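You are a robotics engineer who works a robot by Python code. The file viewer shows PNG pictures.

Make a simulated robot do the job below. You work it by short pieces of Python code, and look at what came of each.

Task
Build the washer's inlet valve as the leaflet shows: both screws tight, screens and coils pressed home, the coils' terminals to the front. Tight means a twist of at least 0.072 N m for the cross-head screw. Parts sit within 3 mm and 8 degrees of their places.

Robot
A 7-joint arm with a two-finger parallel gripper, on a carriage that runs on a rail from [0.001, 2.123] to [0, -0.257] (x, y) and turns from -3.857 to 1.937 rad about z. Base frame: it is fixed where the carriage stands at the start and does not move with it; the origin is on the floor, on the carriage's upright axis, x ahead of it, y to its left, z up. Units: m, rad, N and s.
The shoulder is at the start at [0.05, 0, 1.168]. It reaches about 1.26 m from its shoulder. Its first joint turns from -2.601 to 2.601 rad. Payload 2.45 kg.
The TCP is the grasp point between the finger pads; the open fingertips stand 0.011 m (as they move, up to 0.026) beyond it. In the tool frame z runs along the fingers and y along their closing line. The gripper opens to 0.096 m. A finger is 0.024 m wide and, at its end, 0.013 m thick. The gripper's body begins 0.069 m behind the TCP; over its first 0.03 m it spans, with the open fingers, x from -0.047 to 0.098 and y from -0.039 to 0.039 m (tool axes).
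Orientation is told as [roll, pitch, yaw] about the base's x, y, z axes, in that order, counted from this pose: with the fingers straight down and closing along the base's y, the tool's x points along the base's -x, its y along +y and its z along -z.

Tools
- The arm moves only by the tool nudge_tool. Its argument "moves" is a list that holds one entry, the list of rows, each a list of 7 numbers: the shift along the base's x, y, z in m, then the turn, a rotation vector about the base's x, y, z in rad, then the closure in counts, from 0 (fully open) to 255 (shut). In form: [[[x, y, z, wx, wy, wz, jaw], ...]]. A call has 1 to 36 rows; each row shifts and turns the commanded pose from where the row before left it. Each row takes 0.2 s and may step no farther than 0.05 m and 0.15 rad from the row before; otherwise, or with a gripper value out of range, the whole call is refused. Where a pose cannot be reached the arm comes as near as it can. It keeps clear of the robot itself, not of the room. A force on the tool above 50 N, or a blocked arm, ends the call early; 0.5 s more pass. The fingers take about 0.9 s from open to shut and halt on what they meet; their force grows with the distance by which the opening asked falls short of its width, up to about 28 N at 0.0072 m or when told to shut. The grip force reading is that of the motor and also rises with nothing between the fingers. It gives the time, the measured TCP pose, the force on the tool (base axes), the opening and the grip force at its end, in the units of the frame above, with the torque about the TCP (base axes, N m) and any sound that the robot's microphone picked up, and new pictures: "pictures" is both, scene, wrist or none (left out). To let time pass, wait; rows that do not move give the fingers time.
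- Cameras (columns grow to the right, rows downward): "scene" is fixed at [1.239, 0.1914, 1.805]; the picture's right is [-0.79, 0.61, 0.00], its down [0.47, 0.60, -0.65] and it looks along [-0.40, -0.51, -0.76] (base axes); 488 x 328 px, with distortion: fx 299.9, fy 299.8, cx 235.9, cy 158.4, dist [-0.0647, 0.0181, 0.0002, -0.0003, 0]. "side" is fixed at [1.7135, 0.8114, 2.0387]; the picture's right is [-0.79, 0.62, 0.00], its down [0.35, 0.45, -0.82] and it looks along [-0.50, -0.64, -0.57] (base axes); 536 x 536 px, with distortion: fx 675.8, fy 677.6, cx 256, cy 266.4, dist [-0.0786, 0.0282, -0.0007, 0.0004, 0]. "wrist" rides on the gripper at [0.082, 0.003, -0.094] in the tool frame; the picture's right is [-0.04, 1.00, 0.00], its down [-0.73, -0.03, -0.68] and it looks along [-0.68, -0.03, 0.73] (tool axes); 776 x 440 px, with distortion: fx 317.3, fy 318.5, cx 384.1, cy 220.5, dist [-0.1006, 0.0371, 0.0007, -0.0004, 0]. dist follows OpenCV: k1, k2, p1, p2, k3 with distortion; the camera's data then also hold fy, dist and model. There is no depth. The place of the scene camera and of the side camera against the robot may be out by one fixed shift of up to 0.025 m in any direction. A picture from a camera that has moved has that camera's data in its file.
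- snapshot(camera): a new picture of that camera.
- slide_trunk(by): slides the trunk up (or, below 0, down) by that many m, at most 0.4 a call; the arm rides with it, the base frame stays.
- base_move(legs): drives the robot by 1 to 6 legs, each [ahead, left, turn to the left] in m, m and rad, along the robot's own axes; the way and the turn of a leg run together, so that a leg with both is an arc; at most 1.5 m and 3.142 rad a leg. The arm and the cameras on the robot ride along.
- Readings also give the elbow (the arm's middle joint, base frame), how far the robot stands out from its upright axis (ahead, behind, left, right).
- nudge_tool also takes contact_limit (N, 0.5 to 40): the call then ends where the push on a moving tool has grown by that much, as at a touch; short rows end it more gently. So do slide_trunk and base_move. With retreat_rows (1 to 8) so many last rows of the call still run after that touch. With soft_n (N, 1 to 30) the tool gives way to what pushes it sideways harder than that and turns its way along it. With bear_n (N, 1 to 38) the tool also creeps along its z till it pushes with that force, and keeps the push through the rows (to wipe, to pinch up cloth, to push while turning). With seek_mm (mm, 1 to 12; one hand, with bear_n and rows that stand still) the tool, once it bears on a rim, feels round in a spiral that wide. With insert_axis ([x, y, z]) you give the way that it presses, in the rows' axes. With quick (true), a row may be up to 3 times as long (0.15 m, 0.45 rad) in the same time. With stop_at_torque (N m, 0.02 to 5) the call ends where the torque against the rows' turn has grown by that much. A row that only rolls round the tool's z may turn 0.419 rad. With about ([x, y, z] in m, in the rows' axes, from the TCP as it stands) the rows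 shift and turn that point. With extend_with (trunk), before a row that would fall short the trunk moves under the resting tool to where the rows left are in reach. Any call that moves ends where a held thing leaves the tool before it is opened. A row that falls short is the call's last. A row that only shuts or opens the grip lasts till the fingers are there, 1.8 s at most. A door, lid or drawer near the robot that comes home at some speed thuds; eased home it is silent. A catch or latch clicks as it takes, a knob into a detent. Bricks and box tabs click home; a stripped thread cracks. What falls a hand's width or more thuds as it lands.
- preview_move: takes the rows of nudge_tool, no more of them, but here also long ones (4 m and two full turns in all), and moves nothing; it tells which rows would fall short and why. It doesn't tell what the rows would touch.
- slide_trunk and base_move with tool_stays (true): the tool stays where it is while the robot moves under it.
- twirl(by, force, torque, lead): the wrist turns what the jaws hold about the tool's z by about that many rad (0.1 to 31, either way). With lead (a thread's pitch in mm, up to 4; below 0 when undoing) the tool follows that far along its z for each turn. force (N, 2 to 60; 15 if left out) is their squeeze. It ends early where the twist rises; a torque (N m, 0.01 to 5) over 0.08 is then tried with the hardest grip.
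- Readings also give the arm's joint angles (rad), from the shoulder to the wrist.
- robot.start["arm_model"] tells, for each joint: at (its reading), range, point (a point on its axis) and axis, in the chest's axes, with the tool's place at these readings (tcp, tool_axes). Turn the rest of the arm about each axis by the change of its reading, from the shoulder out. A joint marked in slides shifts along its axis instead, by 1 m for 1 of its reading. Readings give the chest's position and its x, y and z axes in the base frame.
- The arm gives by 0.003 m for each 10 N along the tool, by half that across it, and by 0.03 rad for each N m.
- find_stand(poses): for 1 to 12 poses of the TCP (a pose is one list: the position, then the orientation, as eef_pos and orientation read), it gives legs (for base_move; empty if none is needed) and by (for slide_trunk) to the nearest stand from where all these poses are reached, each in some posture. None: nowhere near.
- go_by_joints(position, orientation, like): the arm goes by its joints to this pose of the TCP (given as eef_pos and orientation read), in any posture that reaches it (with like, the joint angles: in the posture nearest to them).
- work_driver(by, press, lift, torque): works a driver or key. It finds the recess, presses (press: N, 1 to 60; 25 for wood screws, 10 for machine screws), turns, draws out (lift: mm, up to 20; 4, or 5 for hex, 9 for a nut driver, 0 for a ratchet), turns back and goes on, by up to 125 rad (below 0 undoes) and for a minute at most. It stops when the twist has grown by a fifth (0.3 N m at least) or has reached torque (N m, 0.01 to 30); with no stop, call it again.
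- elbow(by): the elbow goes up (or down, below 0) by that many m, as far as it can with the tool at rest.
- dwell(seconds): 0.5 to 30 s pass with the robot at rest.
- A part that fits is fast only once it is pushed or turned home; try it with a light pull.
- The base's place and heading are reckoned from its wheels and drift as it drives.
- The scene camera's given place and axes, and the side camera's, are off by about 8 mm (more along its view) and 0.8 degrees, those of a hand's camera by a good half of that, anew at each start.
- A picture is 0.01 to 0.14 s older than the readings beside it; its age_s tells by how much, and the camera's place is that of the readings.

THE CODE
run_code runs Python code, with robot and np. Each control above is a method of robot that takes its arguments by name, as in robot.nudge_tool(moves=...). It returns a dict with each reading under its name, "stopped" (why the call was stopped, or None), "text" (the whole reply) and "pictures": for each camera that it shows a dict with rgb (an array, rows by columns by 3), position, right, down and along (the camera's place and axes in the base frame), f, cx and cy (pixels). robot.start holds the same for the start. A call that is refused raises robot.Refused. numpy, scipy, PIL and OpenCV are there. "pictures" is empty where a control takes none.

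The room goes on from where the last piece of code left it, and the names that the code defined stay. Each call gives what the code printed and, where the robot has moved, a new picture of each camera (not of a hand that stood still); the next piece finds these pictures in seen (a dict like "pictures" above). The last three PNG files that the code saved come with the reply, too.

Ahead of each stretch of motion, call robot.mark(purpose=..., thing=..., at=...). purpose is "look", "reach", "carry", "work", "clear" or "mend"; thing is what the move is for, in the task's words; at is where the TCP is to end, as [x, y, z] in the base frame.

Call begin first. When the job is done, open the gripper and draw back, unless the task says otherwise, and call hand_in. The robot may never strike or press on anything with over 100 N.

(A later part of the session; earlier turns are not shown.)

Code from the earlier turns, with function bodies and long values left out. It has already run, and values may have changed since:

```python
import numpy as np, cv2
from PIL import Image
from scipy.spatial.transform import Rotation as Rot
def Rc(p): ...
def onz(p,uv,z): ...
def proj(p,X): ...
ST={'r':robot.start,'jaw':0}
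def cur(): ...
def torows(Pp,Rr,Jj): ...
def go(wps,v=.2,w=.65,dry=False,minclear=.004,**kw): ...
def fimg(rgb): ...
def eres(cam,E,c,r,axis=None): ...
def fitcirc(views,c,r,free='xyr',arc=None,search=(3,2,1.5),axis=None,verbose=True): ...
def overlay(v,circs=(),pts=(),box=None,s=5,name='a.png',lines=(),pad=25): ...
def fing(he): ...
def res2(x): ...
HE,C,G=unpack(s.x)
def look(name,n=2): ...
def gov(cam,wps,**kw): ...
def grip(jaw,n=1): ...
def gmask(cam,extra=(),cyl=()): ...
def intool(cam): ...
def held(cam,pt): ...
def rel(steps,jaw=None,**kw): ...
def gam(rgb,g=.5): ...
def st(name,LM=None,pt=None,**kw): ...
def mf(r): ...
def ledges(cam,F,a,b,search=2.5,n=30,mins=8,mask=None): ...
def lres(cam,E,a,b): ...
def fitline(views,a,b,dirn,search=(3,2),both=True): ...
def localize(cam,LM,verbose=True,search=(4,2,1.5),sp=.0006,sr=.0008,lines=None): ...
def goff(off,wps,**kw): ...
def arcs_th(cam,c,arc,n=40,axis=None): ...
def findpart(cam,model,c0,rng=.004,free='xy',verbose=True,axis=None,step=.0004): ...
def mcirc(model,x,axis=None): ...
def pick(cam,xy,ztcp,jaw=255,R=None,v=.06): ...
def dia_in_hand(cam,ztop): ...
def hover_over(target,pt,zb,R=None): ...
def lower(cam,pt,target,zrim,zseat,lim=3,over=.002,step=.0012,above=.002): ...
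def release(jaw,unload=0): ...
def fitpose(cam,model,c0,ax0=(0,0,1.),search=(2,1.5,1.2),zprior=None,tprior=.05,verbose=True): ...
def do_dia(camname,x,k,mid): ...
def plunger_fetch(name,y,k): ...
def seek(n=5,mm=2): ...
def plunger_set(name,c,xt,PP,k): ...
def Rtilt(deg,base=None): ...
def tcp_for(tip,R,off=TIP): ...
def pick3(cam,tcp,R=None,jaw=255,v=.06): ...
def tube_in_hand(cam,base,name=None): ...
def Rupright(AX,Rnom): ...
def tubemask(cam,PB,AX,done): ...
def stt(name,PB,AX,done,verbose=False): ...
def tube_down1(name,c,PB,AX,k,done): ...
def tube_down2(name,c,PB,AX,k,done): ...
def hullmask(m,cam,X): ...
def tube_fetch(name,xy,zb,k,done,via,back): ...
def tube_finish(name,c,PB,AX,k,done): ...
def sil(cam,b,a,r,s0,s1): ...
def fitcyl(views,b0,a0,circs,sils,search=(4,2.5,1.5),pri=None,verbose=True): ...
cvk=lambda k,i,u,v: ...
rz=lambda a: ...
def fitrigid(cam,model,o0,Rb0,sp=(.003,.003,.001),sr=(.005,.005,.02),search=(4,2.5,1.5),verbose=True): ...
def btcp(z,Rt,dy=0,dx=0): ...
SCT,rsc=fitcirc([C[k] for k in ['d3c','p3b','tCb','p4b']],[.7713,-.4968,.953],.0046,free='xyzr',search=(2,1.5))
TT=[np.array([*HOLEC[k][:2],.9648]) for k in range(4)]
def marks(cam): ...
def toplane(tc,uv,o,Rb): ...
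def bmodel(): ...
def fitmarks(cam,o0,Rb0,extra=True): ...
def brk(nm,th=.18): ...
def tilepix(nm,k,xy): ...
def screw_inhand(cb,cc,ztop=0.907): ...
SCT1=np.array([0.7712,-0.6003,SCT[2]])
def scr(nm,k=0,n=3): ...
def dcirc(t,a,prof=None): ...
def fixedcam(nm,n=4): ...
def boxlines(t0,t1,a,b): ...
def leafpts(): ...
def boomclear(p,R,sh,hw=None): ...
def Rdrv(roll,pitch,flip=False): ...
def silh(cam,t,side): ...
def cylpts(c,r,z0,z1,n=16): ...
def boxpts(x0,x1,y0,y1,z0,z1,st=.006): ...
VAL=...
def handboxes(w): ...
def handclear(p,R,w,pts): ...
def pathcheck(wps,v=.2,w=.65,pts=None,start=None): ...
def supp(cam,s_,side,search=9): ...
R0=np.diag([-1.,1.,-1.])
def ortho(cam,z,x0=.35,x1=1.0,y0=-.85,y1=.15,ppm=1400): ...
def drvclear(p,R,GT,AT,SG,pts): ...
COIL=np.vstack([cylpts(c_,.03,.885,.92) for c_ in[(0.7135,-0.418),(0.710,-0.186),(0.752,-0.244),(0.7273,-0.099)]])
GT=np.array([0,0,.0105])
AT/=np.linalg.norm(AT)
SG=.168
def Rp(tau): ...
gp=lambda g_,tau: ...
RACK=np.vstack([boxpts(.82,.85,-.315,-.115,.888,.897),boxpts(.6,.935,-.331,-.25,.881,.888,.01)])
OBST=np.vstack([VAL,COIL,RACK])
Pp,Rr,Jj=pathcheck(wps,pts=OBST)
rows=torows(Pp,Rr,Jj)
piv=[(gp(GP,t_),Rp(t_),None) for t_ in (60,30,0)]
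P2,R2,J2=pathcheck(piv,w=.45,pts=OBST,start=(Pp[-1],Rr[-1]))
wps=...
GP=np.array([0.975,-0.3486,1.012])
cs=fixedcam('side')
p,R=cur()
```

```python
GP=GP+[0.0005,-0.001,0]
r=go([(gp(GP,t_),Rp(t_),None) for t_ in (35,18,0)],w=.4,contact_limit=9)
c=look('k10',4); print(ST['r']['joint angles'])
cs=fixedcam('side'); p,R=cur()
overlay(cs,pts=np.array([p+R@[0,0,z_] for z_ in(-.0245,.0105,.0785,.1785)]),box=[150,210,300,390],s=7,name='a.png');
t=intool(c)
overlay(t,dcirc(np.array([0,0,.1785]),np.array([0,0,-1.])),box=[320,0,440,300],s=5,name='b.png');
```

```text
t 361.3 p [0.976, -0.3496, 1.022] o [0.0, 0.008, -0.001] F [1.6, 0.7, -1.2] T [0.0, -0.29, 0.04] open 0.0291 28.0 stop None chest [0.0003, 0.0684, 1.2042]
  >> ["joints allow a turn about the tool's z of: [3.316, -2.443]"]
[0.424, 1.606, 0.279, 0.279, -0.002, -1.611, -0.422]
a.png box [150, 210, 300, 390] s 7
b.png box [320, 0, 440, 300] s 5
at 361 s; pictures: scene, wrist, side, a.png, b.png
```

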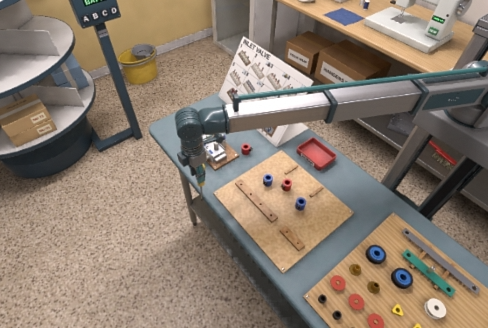

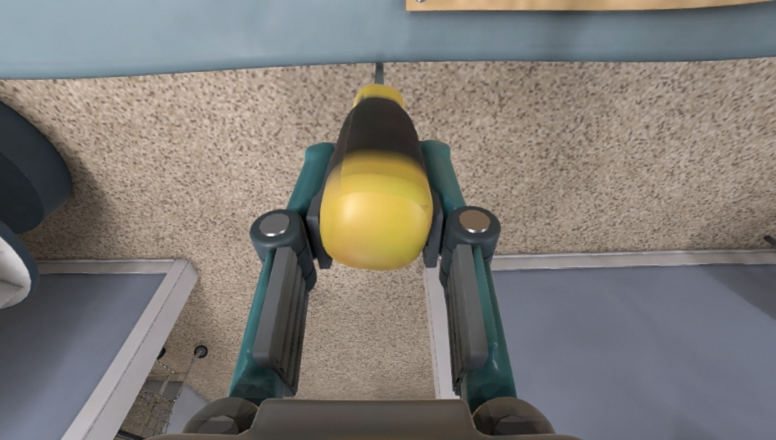

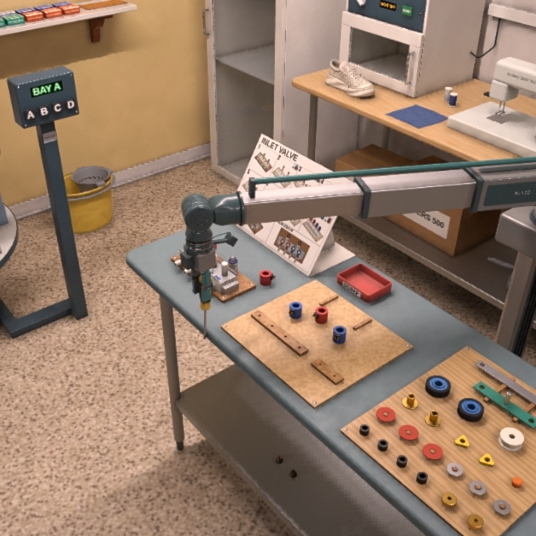

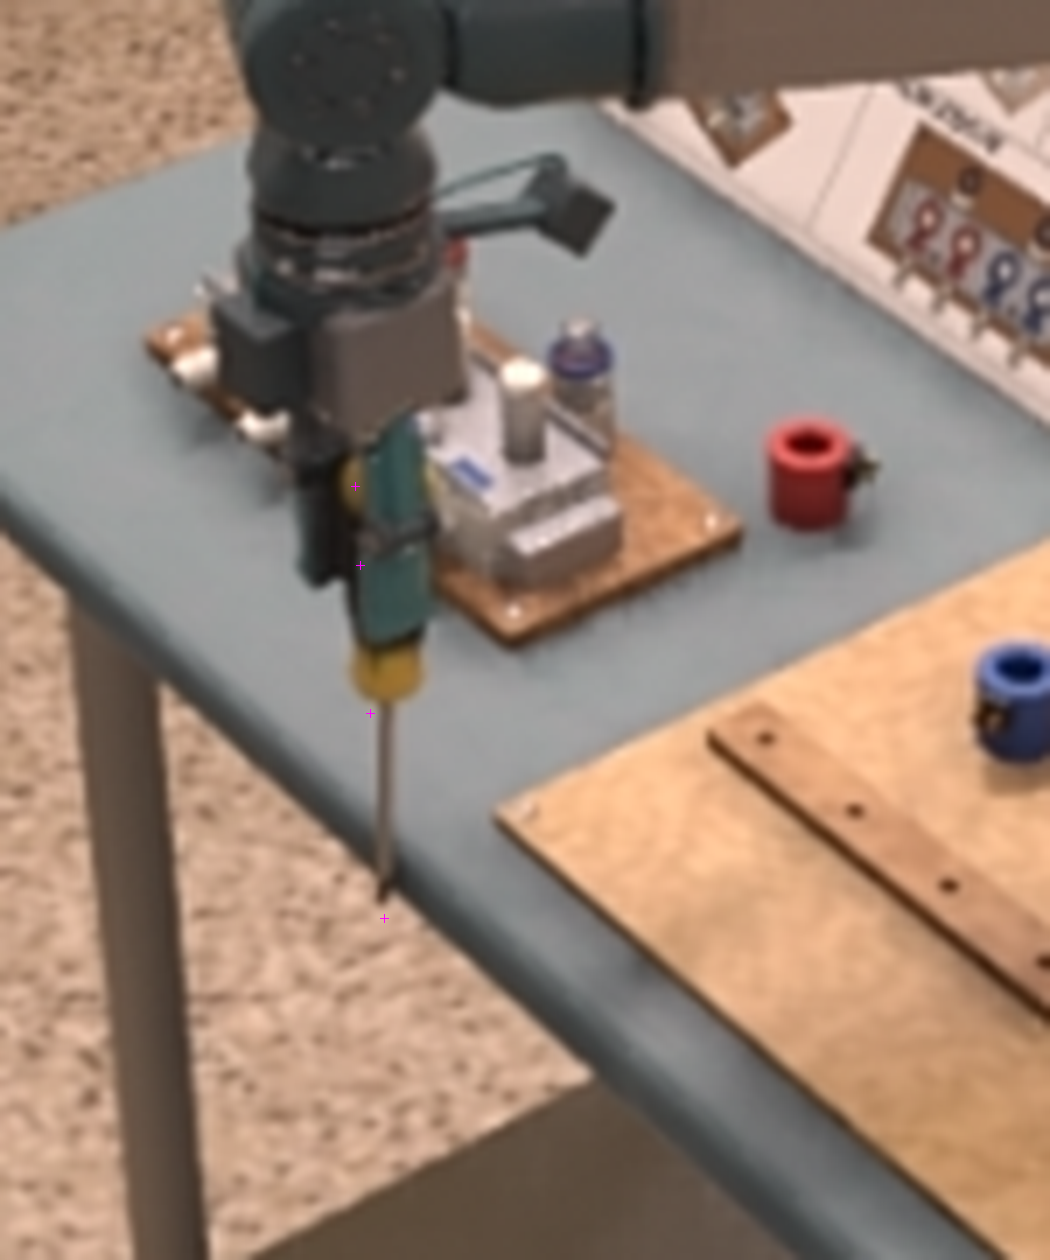

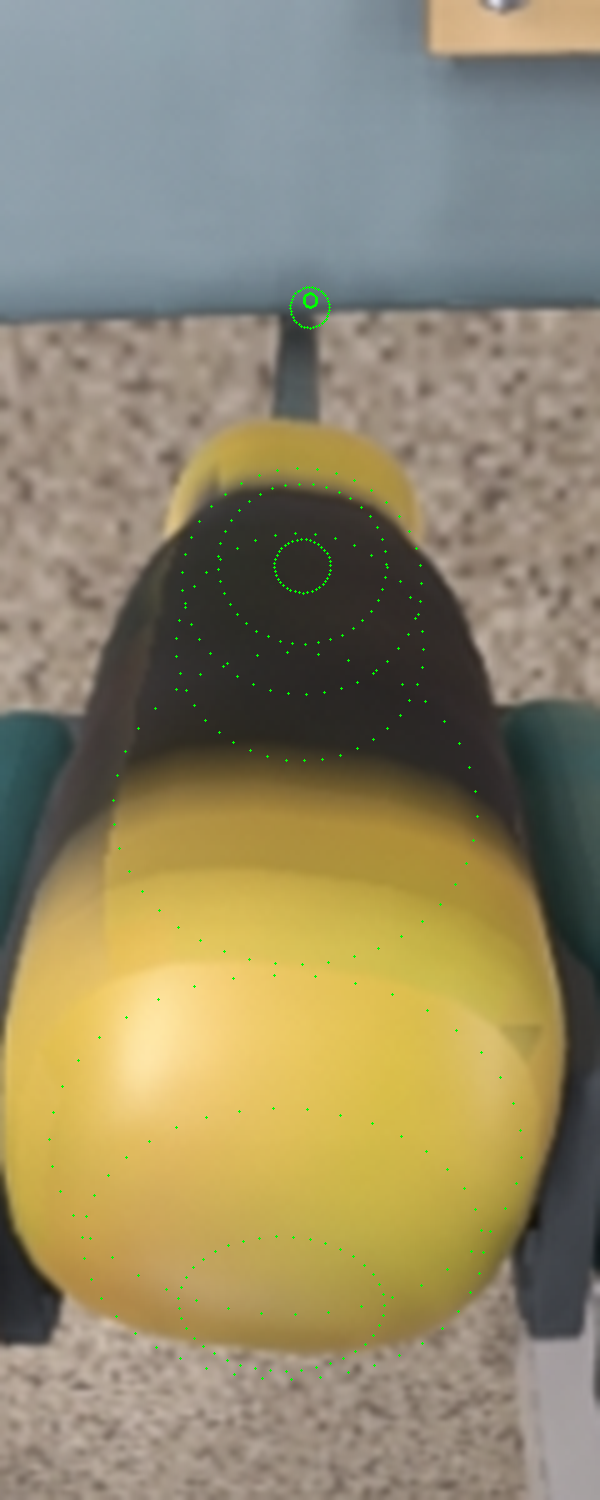

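```python
# base board height from its corner screw / corner seen in several views
obsb=[(C['k5'],np.array([260.0,108.5])),(C['k7'],np.array([246.0,127.0]))]
for nm in ['k5','k7']:
    print(nm,[onz(C[nm],np.array(uv),z).round(4) for uv in([[260,108.5]] if nm=='k5' else [[246,127]]) for z in(.891,.893)])
ims=[]
for nm in ['v2','v0','v3','o1','h1q','h2l','b0','b1']:
    c=C[nm]; P0=np.array([0.79,-0.548,0.91]); q=(P0-c['position'])@Rc(c)
    uv=proj(c,P0[None])[0]; print(nm,uv.round(),c['position'].round(3))
c=C['h2l']
ln=[(np.array([.7954,-.65,z]),np.array([.7954,-.45,z])) for z in(.891,.924)]
overlay(C['h2l'],lines=ln,box=[300,60,560,400],s=4,name='a.png');
overlay(C['o1'],lines=ln,box=[250,0,560,300],s=4,name='b.png');
overlay(C['v0'],lines=ln,box=[390,170,540,270],s=9,name='c.png');
```

```text
k5 [array([ 0.8699, -0.4122,  0.891 ]), array([ 0.8689, -0.4113,  0.893 ])]
k7 [array([ 0.8696, -0.4129,  0.891 ]), array([ 0.8686, -0.4119,  0.893 ])]
v2 [ 917. -299.] [ 0.748 -0.418  1.135]
v0 [478. 220.] [ 0.414 -0.7    1.317]
v3 [418. 253.] [ 0.766 -0.328  1.104]
o1 [380. 130.] [ 0.795 -0.458  1.088]
h1q [423.   9.] [ 0.776 -0.529  1.051]
h2l [413. 198.] [ 0.775 -0.425  1.063]
b0 [502. 408.] [ 0.646 -0.088  1.038]
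b1 [514. 441.] [ 0.641 -0.091  1.004]
a.png box [300, 60, 560, 400] s 4
b.png box [250, 0, 560, 300] s 4
c.png box [390, 170, 540, 270] s 9
at 361 s; pictures: a.png, b.png, c.png
```

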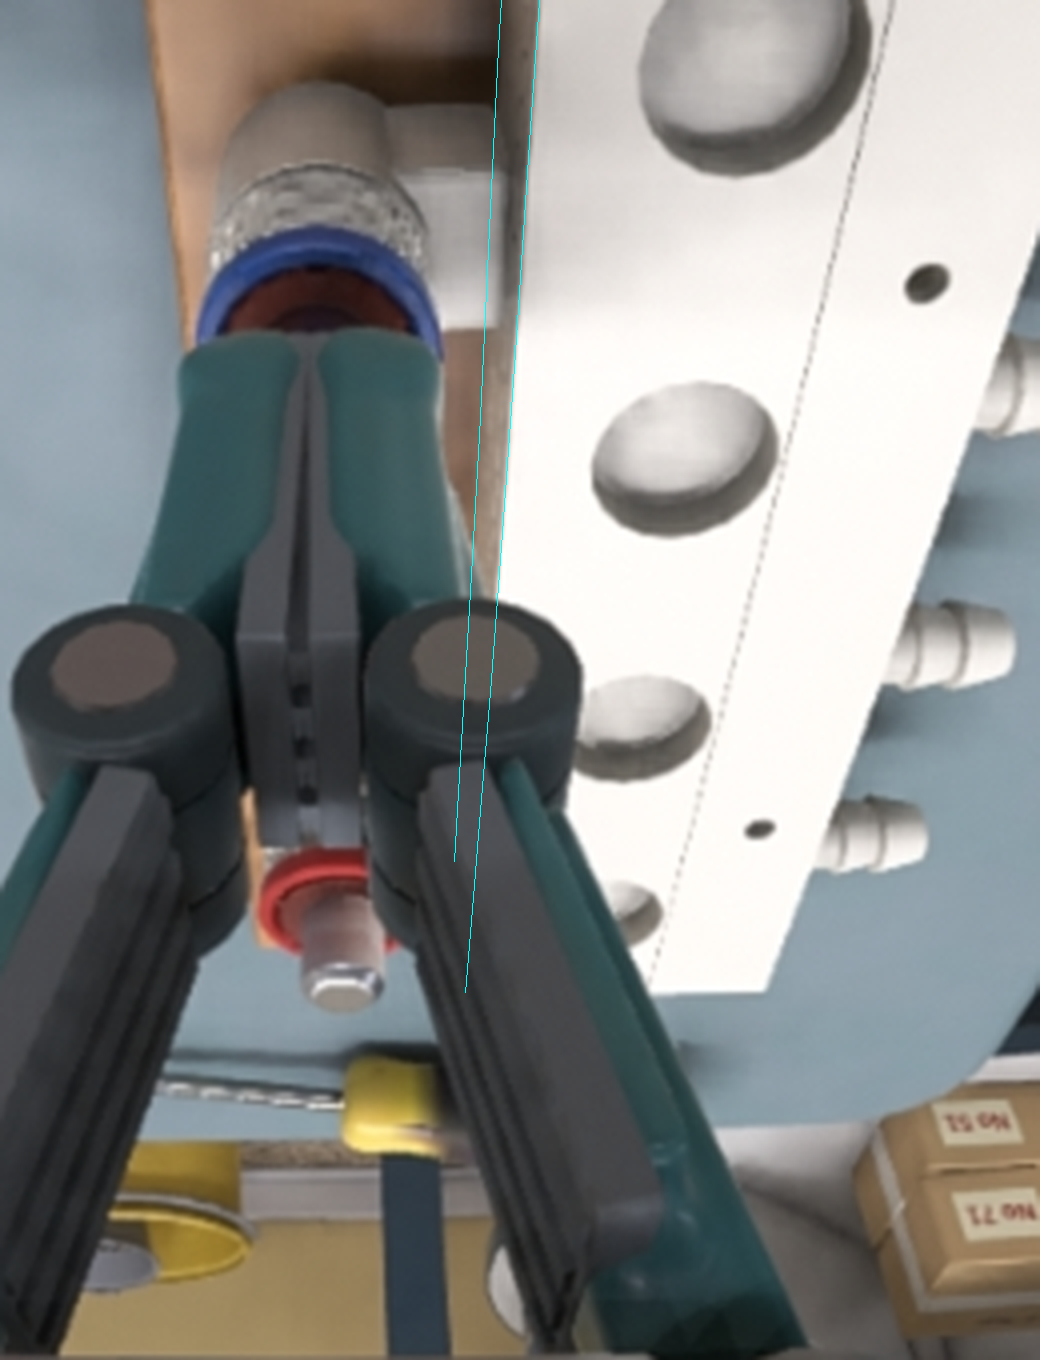

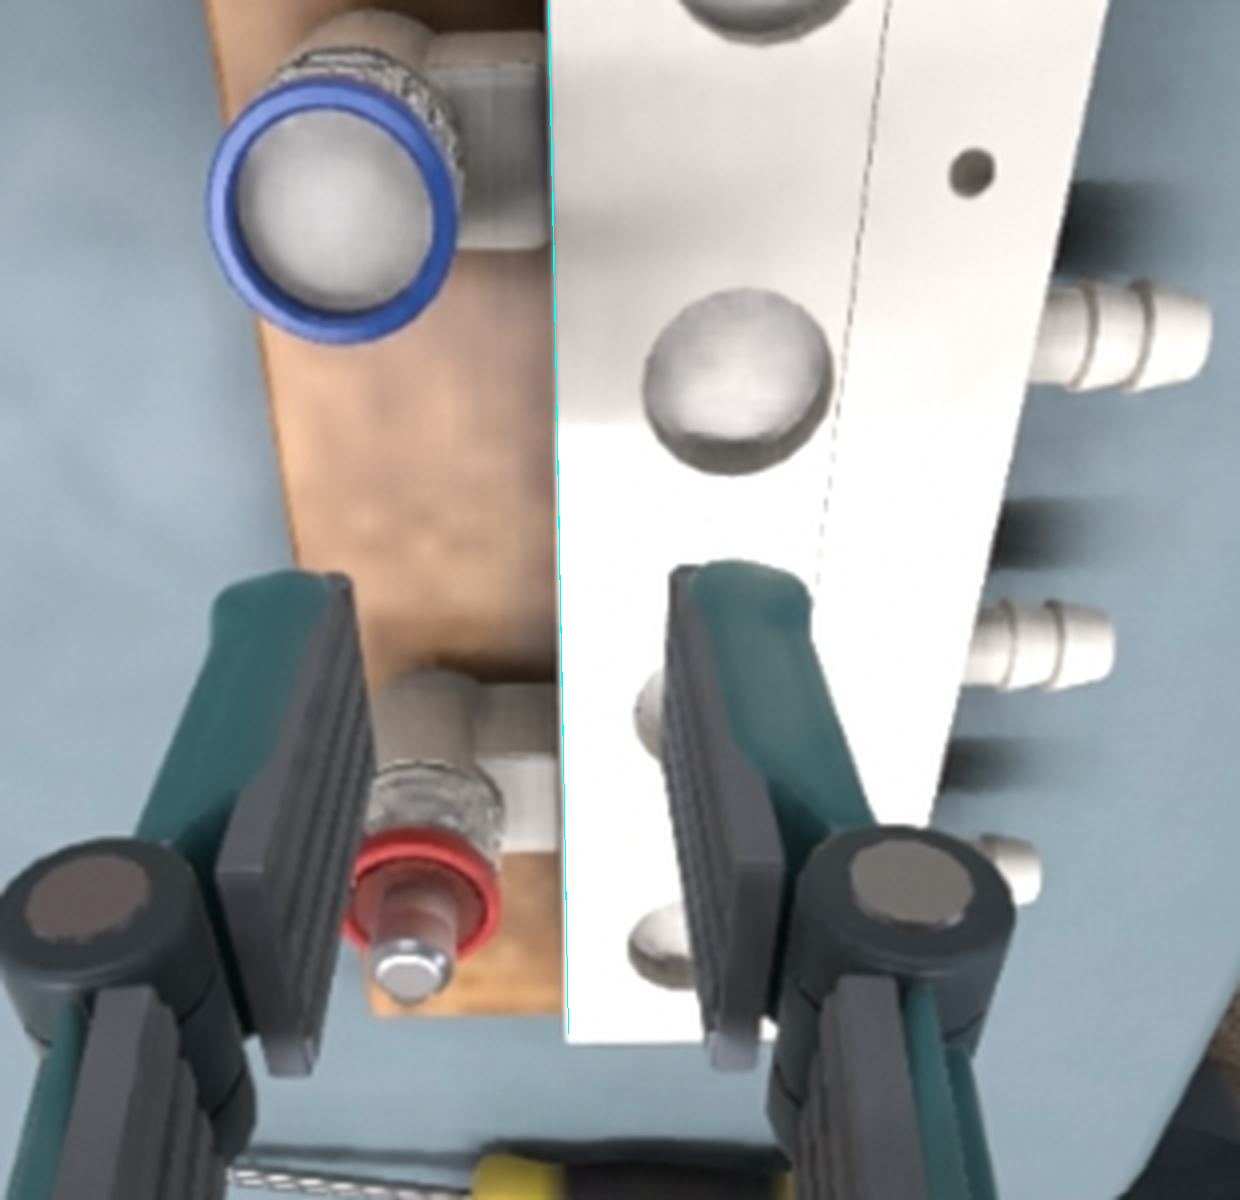

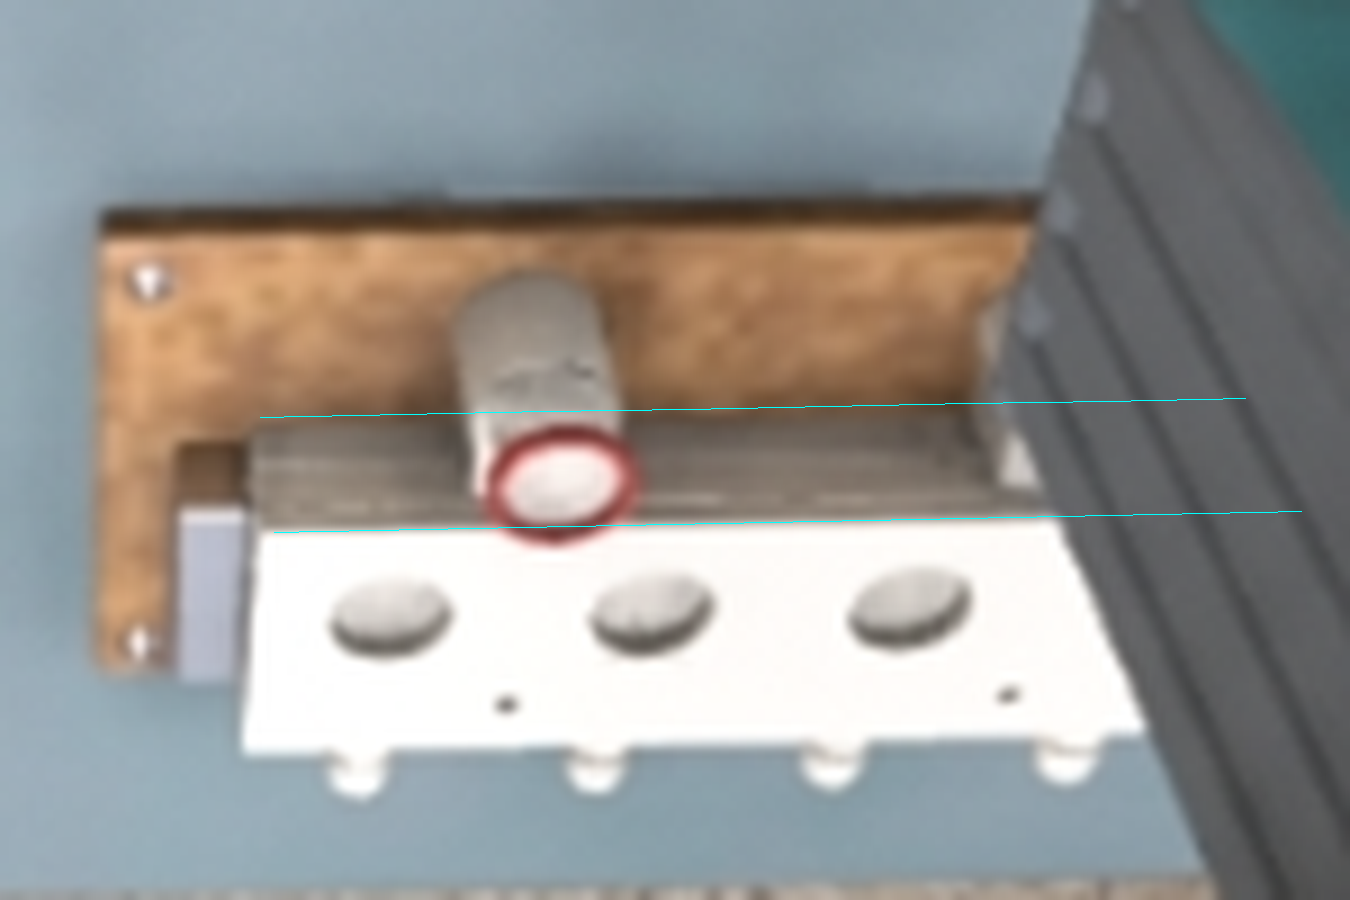

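```python
TIPT=np.array([-.0005,-.0005,.1735]); AXT=np.array([np.sin(.07),0,-np.cos(.07)])
tp=lambda tip,R_:np.array(tip)-R_@TIPT
RL=Rp(-7.5); print(RL@AXT)
p,R=cur()
robot.mark(purpose='mend',thing='screwdriver',at=tp([0.7895,-0.548,0.891],RL).round(4).tolist())
wps=[(p+[.005,0,.012],R,None,.05),(tp([0.978,-0.355,0.93],R),R,None),(tp([0.90,-0.43,1.0],Rp(-2)),Rp(-2),None),(tp([0.80,-0.54,1.005],RL),RL,None),(tp([0.781,-0.548,0.975],RL),RL,None,.12),(tp([0.782,-0.548,0.905],RL),RL,None,.08)]
Pp,Rr,Jj=pathcheck(wps)
def drvclear2(p,R,pts):
    t0=p+R@TIPT; a=R@AXT; q=pts-t0; s_=np.clip(q@a,0,.203); return (np.linalg.norm(q-s_[:,None]*a,axis=1)-np.where(s_>.097,.017,.003)).min()
print([int(1000*drvclear2(p_,R_,OBST)) for p_,R_ in zip(Pp,Rr)])
r=go(wps)
c=look('k11',4); cs=fixedcam('side'); cn=fixedcam('scene'); p,R=cur(); C['k11s']=cs; C['k11n']=cn
pts=np.array([p+R@(TIPT+AXT*s_) for s_ in(0,.1,.168,.203)])
overlay(cs,pts=pts,box=[170,150,270,290],s=9,name='a.png');
t=intool(c)
overlay(t,dcirc(TIPT,AXT),box=[320,0,440,300],s=5,name='b.png');
```

```text
[0.06086206 0.         0.99814619]
18 rows boom (0.0851, 1.0263, 0.9994) hand [147 149 156 171 189 193 189 192 191 187 186 181 166 149 134 118 103  90
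  85]
[39, 40, 43, 46, 58, 77, 90, 76, 63, 43, 35, 34, 33, 33, 20, 11, 9, 8, 8]
t 365.3 p [0.8035, -0.5479, 1.0798] o [-0.001, 0.129, -0.002] F [0.0, 0.1, 0.2] T [0.02, -0.02, -0.04] open 0.0291 28.1 stop None chest [0.0001, 0.0685, 1.2042]
  >> ["joints allow a turn about the tool's z of: [3.665, -2.269]"]
a.png box [170, 150, 270, 290] s 9
b.png box [320, 0, 440, 300] s 5
at 365 s; pictures: scene, wrist, side, a.png, b.png
```

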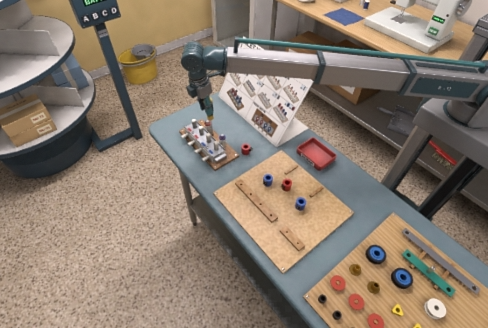

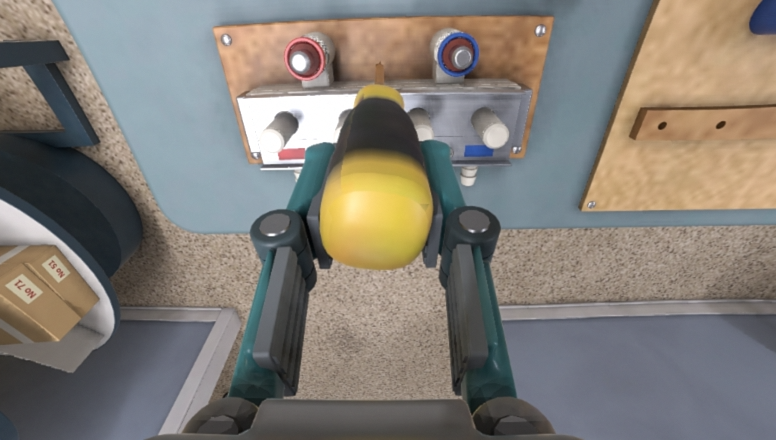

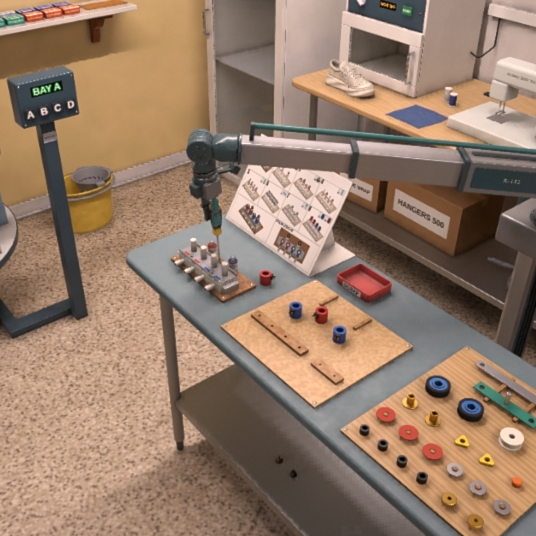

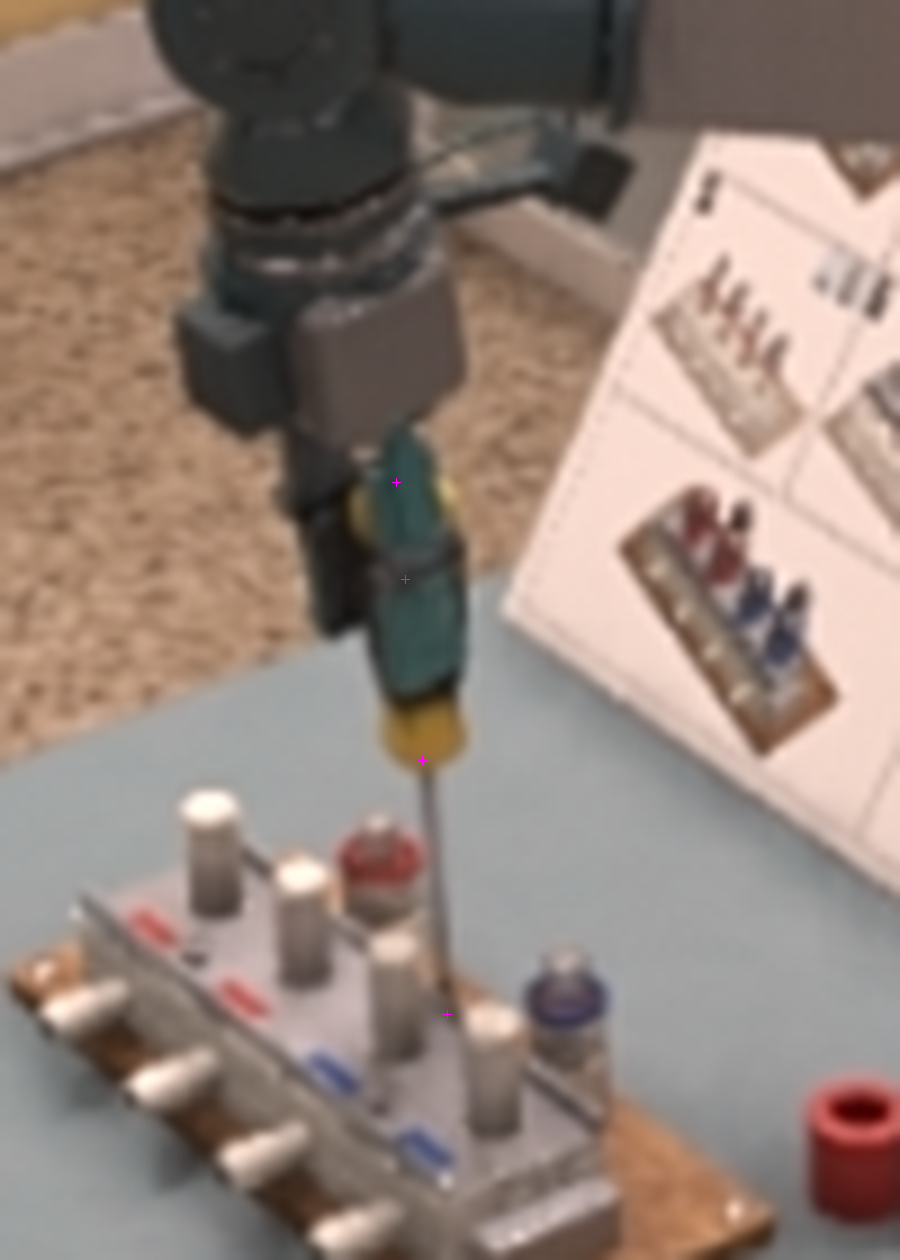

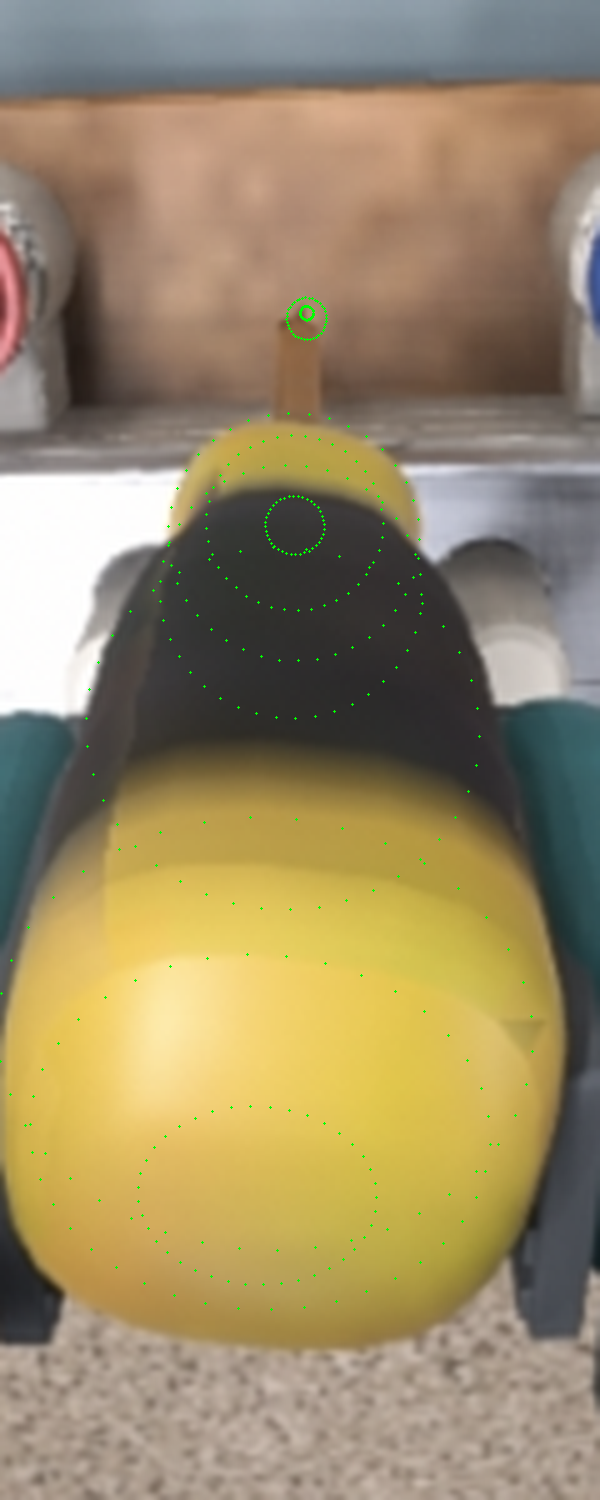

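```python
r=rel([((0.003,0,-0.010),3),((0,0,-0.012),9)],contact_limit=2)
c=look('k12',4)
LMV=[(TT[0],0.00703,None),(TT[3],0.00703,None),(SCT,rsc,None),(SCT1,rsc,None),(np.r_[SCT[:2],.939],.0149,None)]
localize(c,LMV[:4],lines=[],search=(3,2,1.5))
print('tip',held(c,TIPT).round(4))
ln=[(np.array([.7954,-.58,z]),np.array([.7954,-.515,z])) for z in(.8905,.924,.934)]
overlay(c,[(l[0],l[1]) for l in LMV[:4]]+[(held(c,TIPT+AXT*s_),.003,c['R']@AXT) for s_ in(.004,.008)],lines=ln,box=[260,20,520,150],s=6,name='a.png');
Image.fromarray(cv2.resize((255*(c['rgb'][50:95,360:400]/255)**.8).astype(np.uint8),None,fx=24,fy=24,interpolation=cv2.INTER_LANCZOS4)).save('b.png')
```

```text
t 367.5 p [0.805, -0.5463, 1.064] o [-0.001, 0.129, -0.002] F [0.5, 0.4, 0.2] T [0.01, 0.0, 0.01] open 0.0291 28.1 stop stopped in row 8: the force on the tool changed by as much as was asked; the commanded pose now lies on the row's line, as far along as the tool got chest [-0.0, 0.0686, 1.2042]
  >> ["joints allow a turn about the tool's z of: [3.665, -2.269]", "stopped in row 8: the force on the tool changed by as much as was asked; the commanded pose now lies on the row's line, as far along as the tool got"]
  loc d [ -0.54   0.34  -0.77 -12.37  -0.26  -6.16] n [40, 35, 41, 48] med [0.23, 0.54, 0.4, 0.27] tcp [ 0.805  -0.5459  1.0635]
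tip [ 0.7831 -0.5487  0.8914]
a.png box [260, 20, 520, 150] s 6
at 368 s; pictures: scene, wrist, side, a.png, b.png
```

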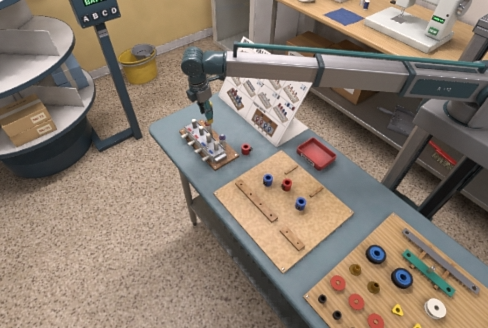

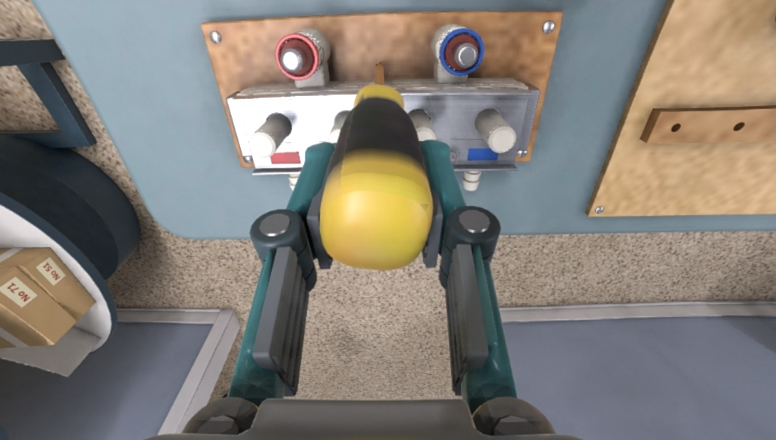

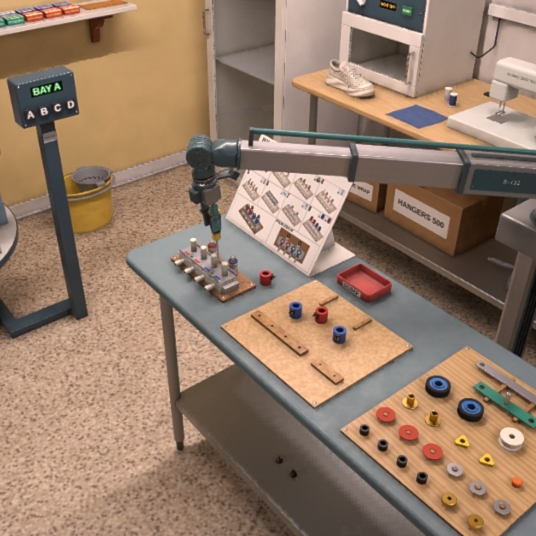

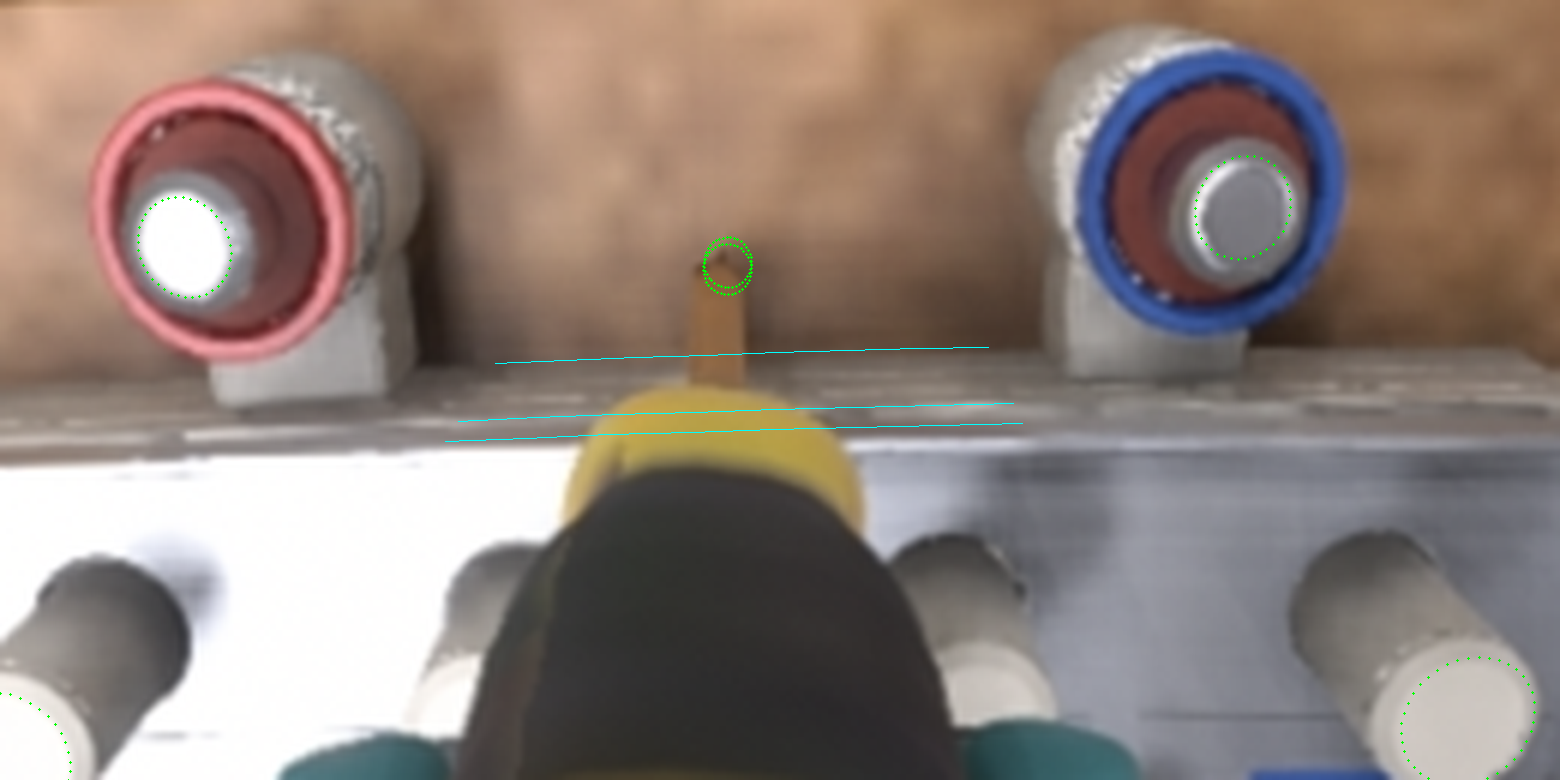

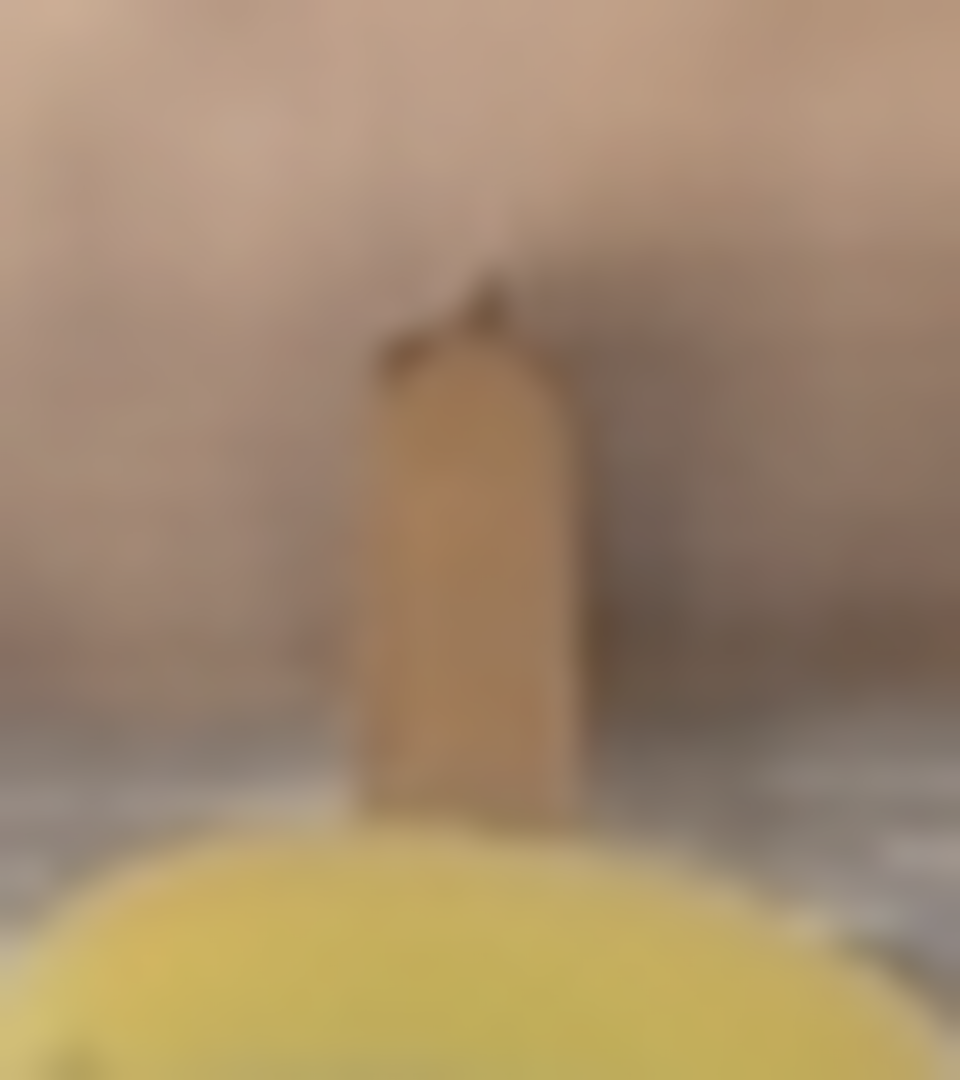

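```python
TIPT=np.array([-.0022,-.0018,.174]); AXT=np.array([np.sin(.077),.013,-np.cos(.077)]); AXT/=np.linalg.norm(AXT)
p,R=cur(); t0=p+R@TIPT; RL=Rot.from_rotvec([0,np.radians(1.0),0]).as_matrix()@R; print(RL@AXT)
r=go([(tp(t0+[0,0,.0018],R),R,None,.01),(tp(t0+[.0042,0,.0018],RL),RL,None,.015)],contact_limit=3)
r=rel([((0,0,-0.004),4)],contact_limit=1.5)
c=look('k13',4); localize(c,LMV[:4],lines=[],search=(3,2,1.5),sr=.0003)
print('tip',held(c,TIPT).round(4),'at flange',held(c,TIPT+AXT*.043).round(4),c['R']@AXT)
overlay(c,[(l[0],l[1]) for l in LMV[:4]]+[(held(c,TIPT+AXT*s_),.003,c['R']@AXT) for s_ in(.004,.013)],lines=ln,box=[260,20,520,150],s=6,name='a.png');
cs=fixedcam('side'); overlay(cs,pts=np.array([held(c,TIPT+AXT*s_) for s_ in(0,.043,.1,.168,.203)]),box=[170,150,270,290],s=9,name='b.png');
```

```text
[0.06941752 0.01389188 0.99749096]
t 368.9 p [0.8141, -0.5479, 1.066] o [-0.002, 0.142, -0.001] F [-0.5, 0.3, -1.2] T [0.03, -0.03, 0.01] open 0.0291 27.8 stop None chest [0.0001, 0.0685, 1.2042]
  >> ["joints allow a turn about the tool's z of: [3.665, -2.269]"]
t 370.4 p [0.8151, -0.5469, 1.0634] o [-0.004, 0.142, -0.001] F [0.4, -0.4, 0.2] T [-0.04, 0.02, 0.0] open 0.0291 28.0 stop stopped in row 4: the force on the tool changed by as much as was asked; the commanded pose now lies on the row's line, as far along as the tool got chest [-0.0001, 0.0685, 1.2041]
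  >> ["joints allow a turn about the tool's z of: [3.665, -2.269]", "stopped in row 4: the force on the tool changed by as much as was asked; the commanded pose now lies on the row's line, as far along as the tool got"]
  loc d [-0.33 -0.02 -0.14  0.02  0.01 -0.  ] n [13, 23, 32, 27] med [0.53, 0.55, 0.35, 0.47] tcp [ 0.8146 -0.5467  1.0633]
tip [ 0.792  -0.5493  0.8908] at flange [ 0.7948 -0.5485  0.9337] [0.06572676 0.01785118 0.99767797]
a.png box [260, 20, 520, 150] s 6
b.png box [170, 150, 270, 290] s 9
at 370 s; pictures: scene, wrist, side, a.png, b.png
```

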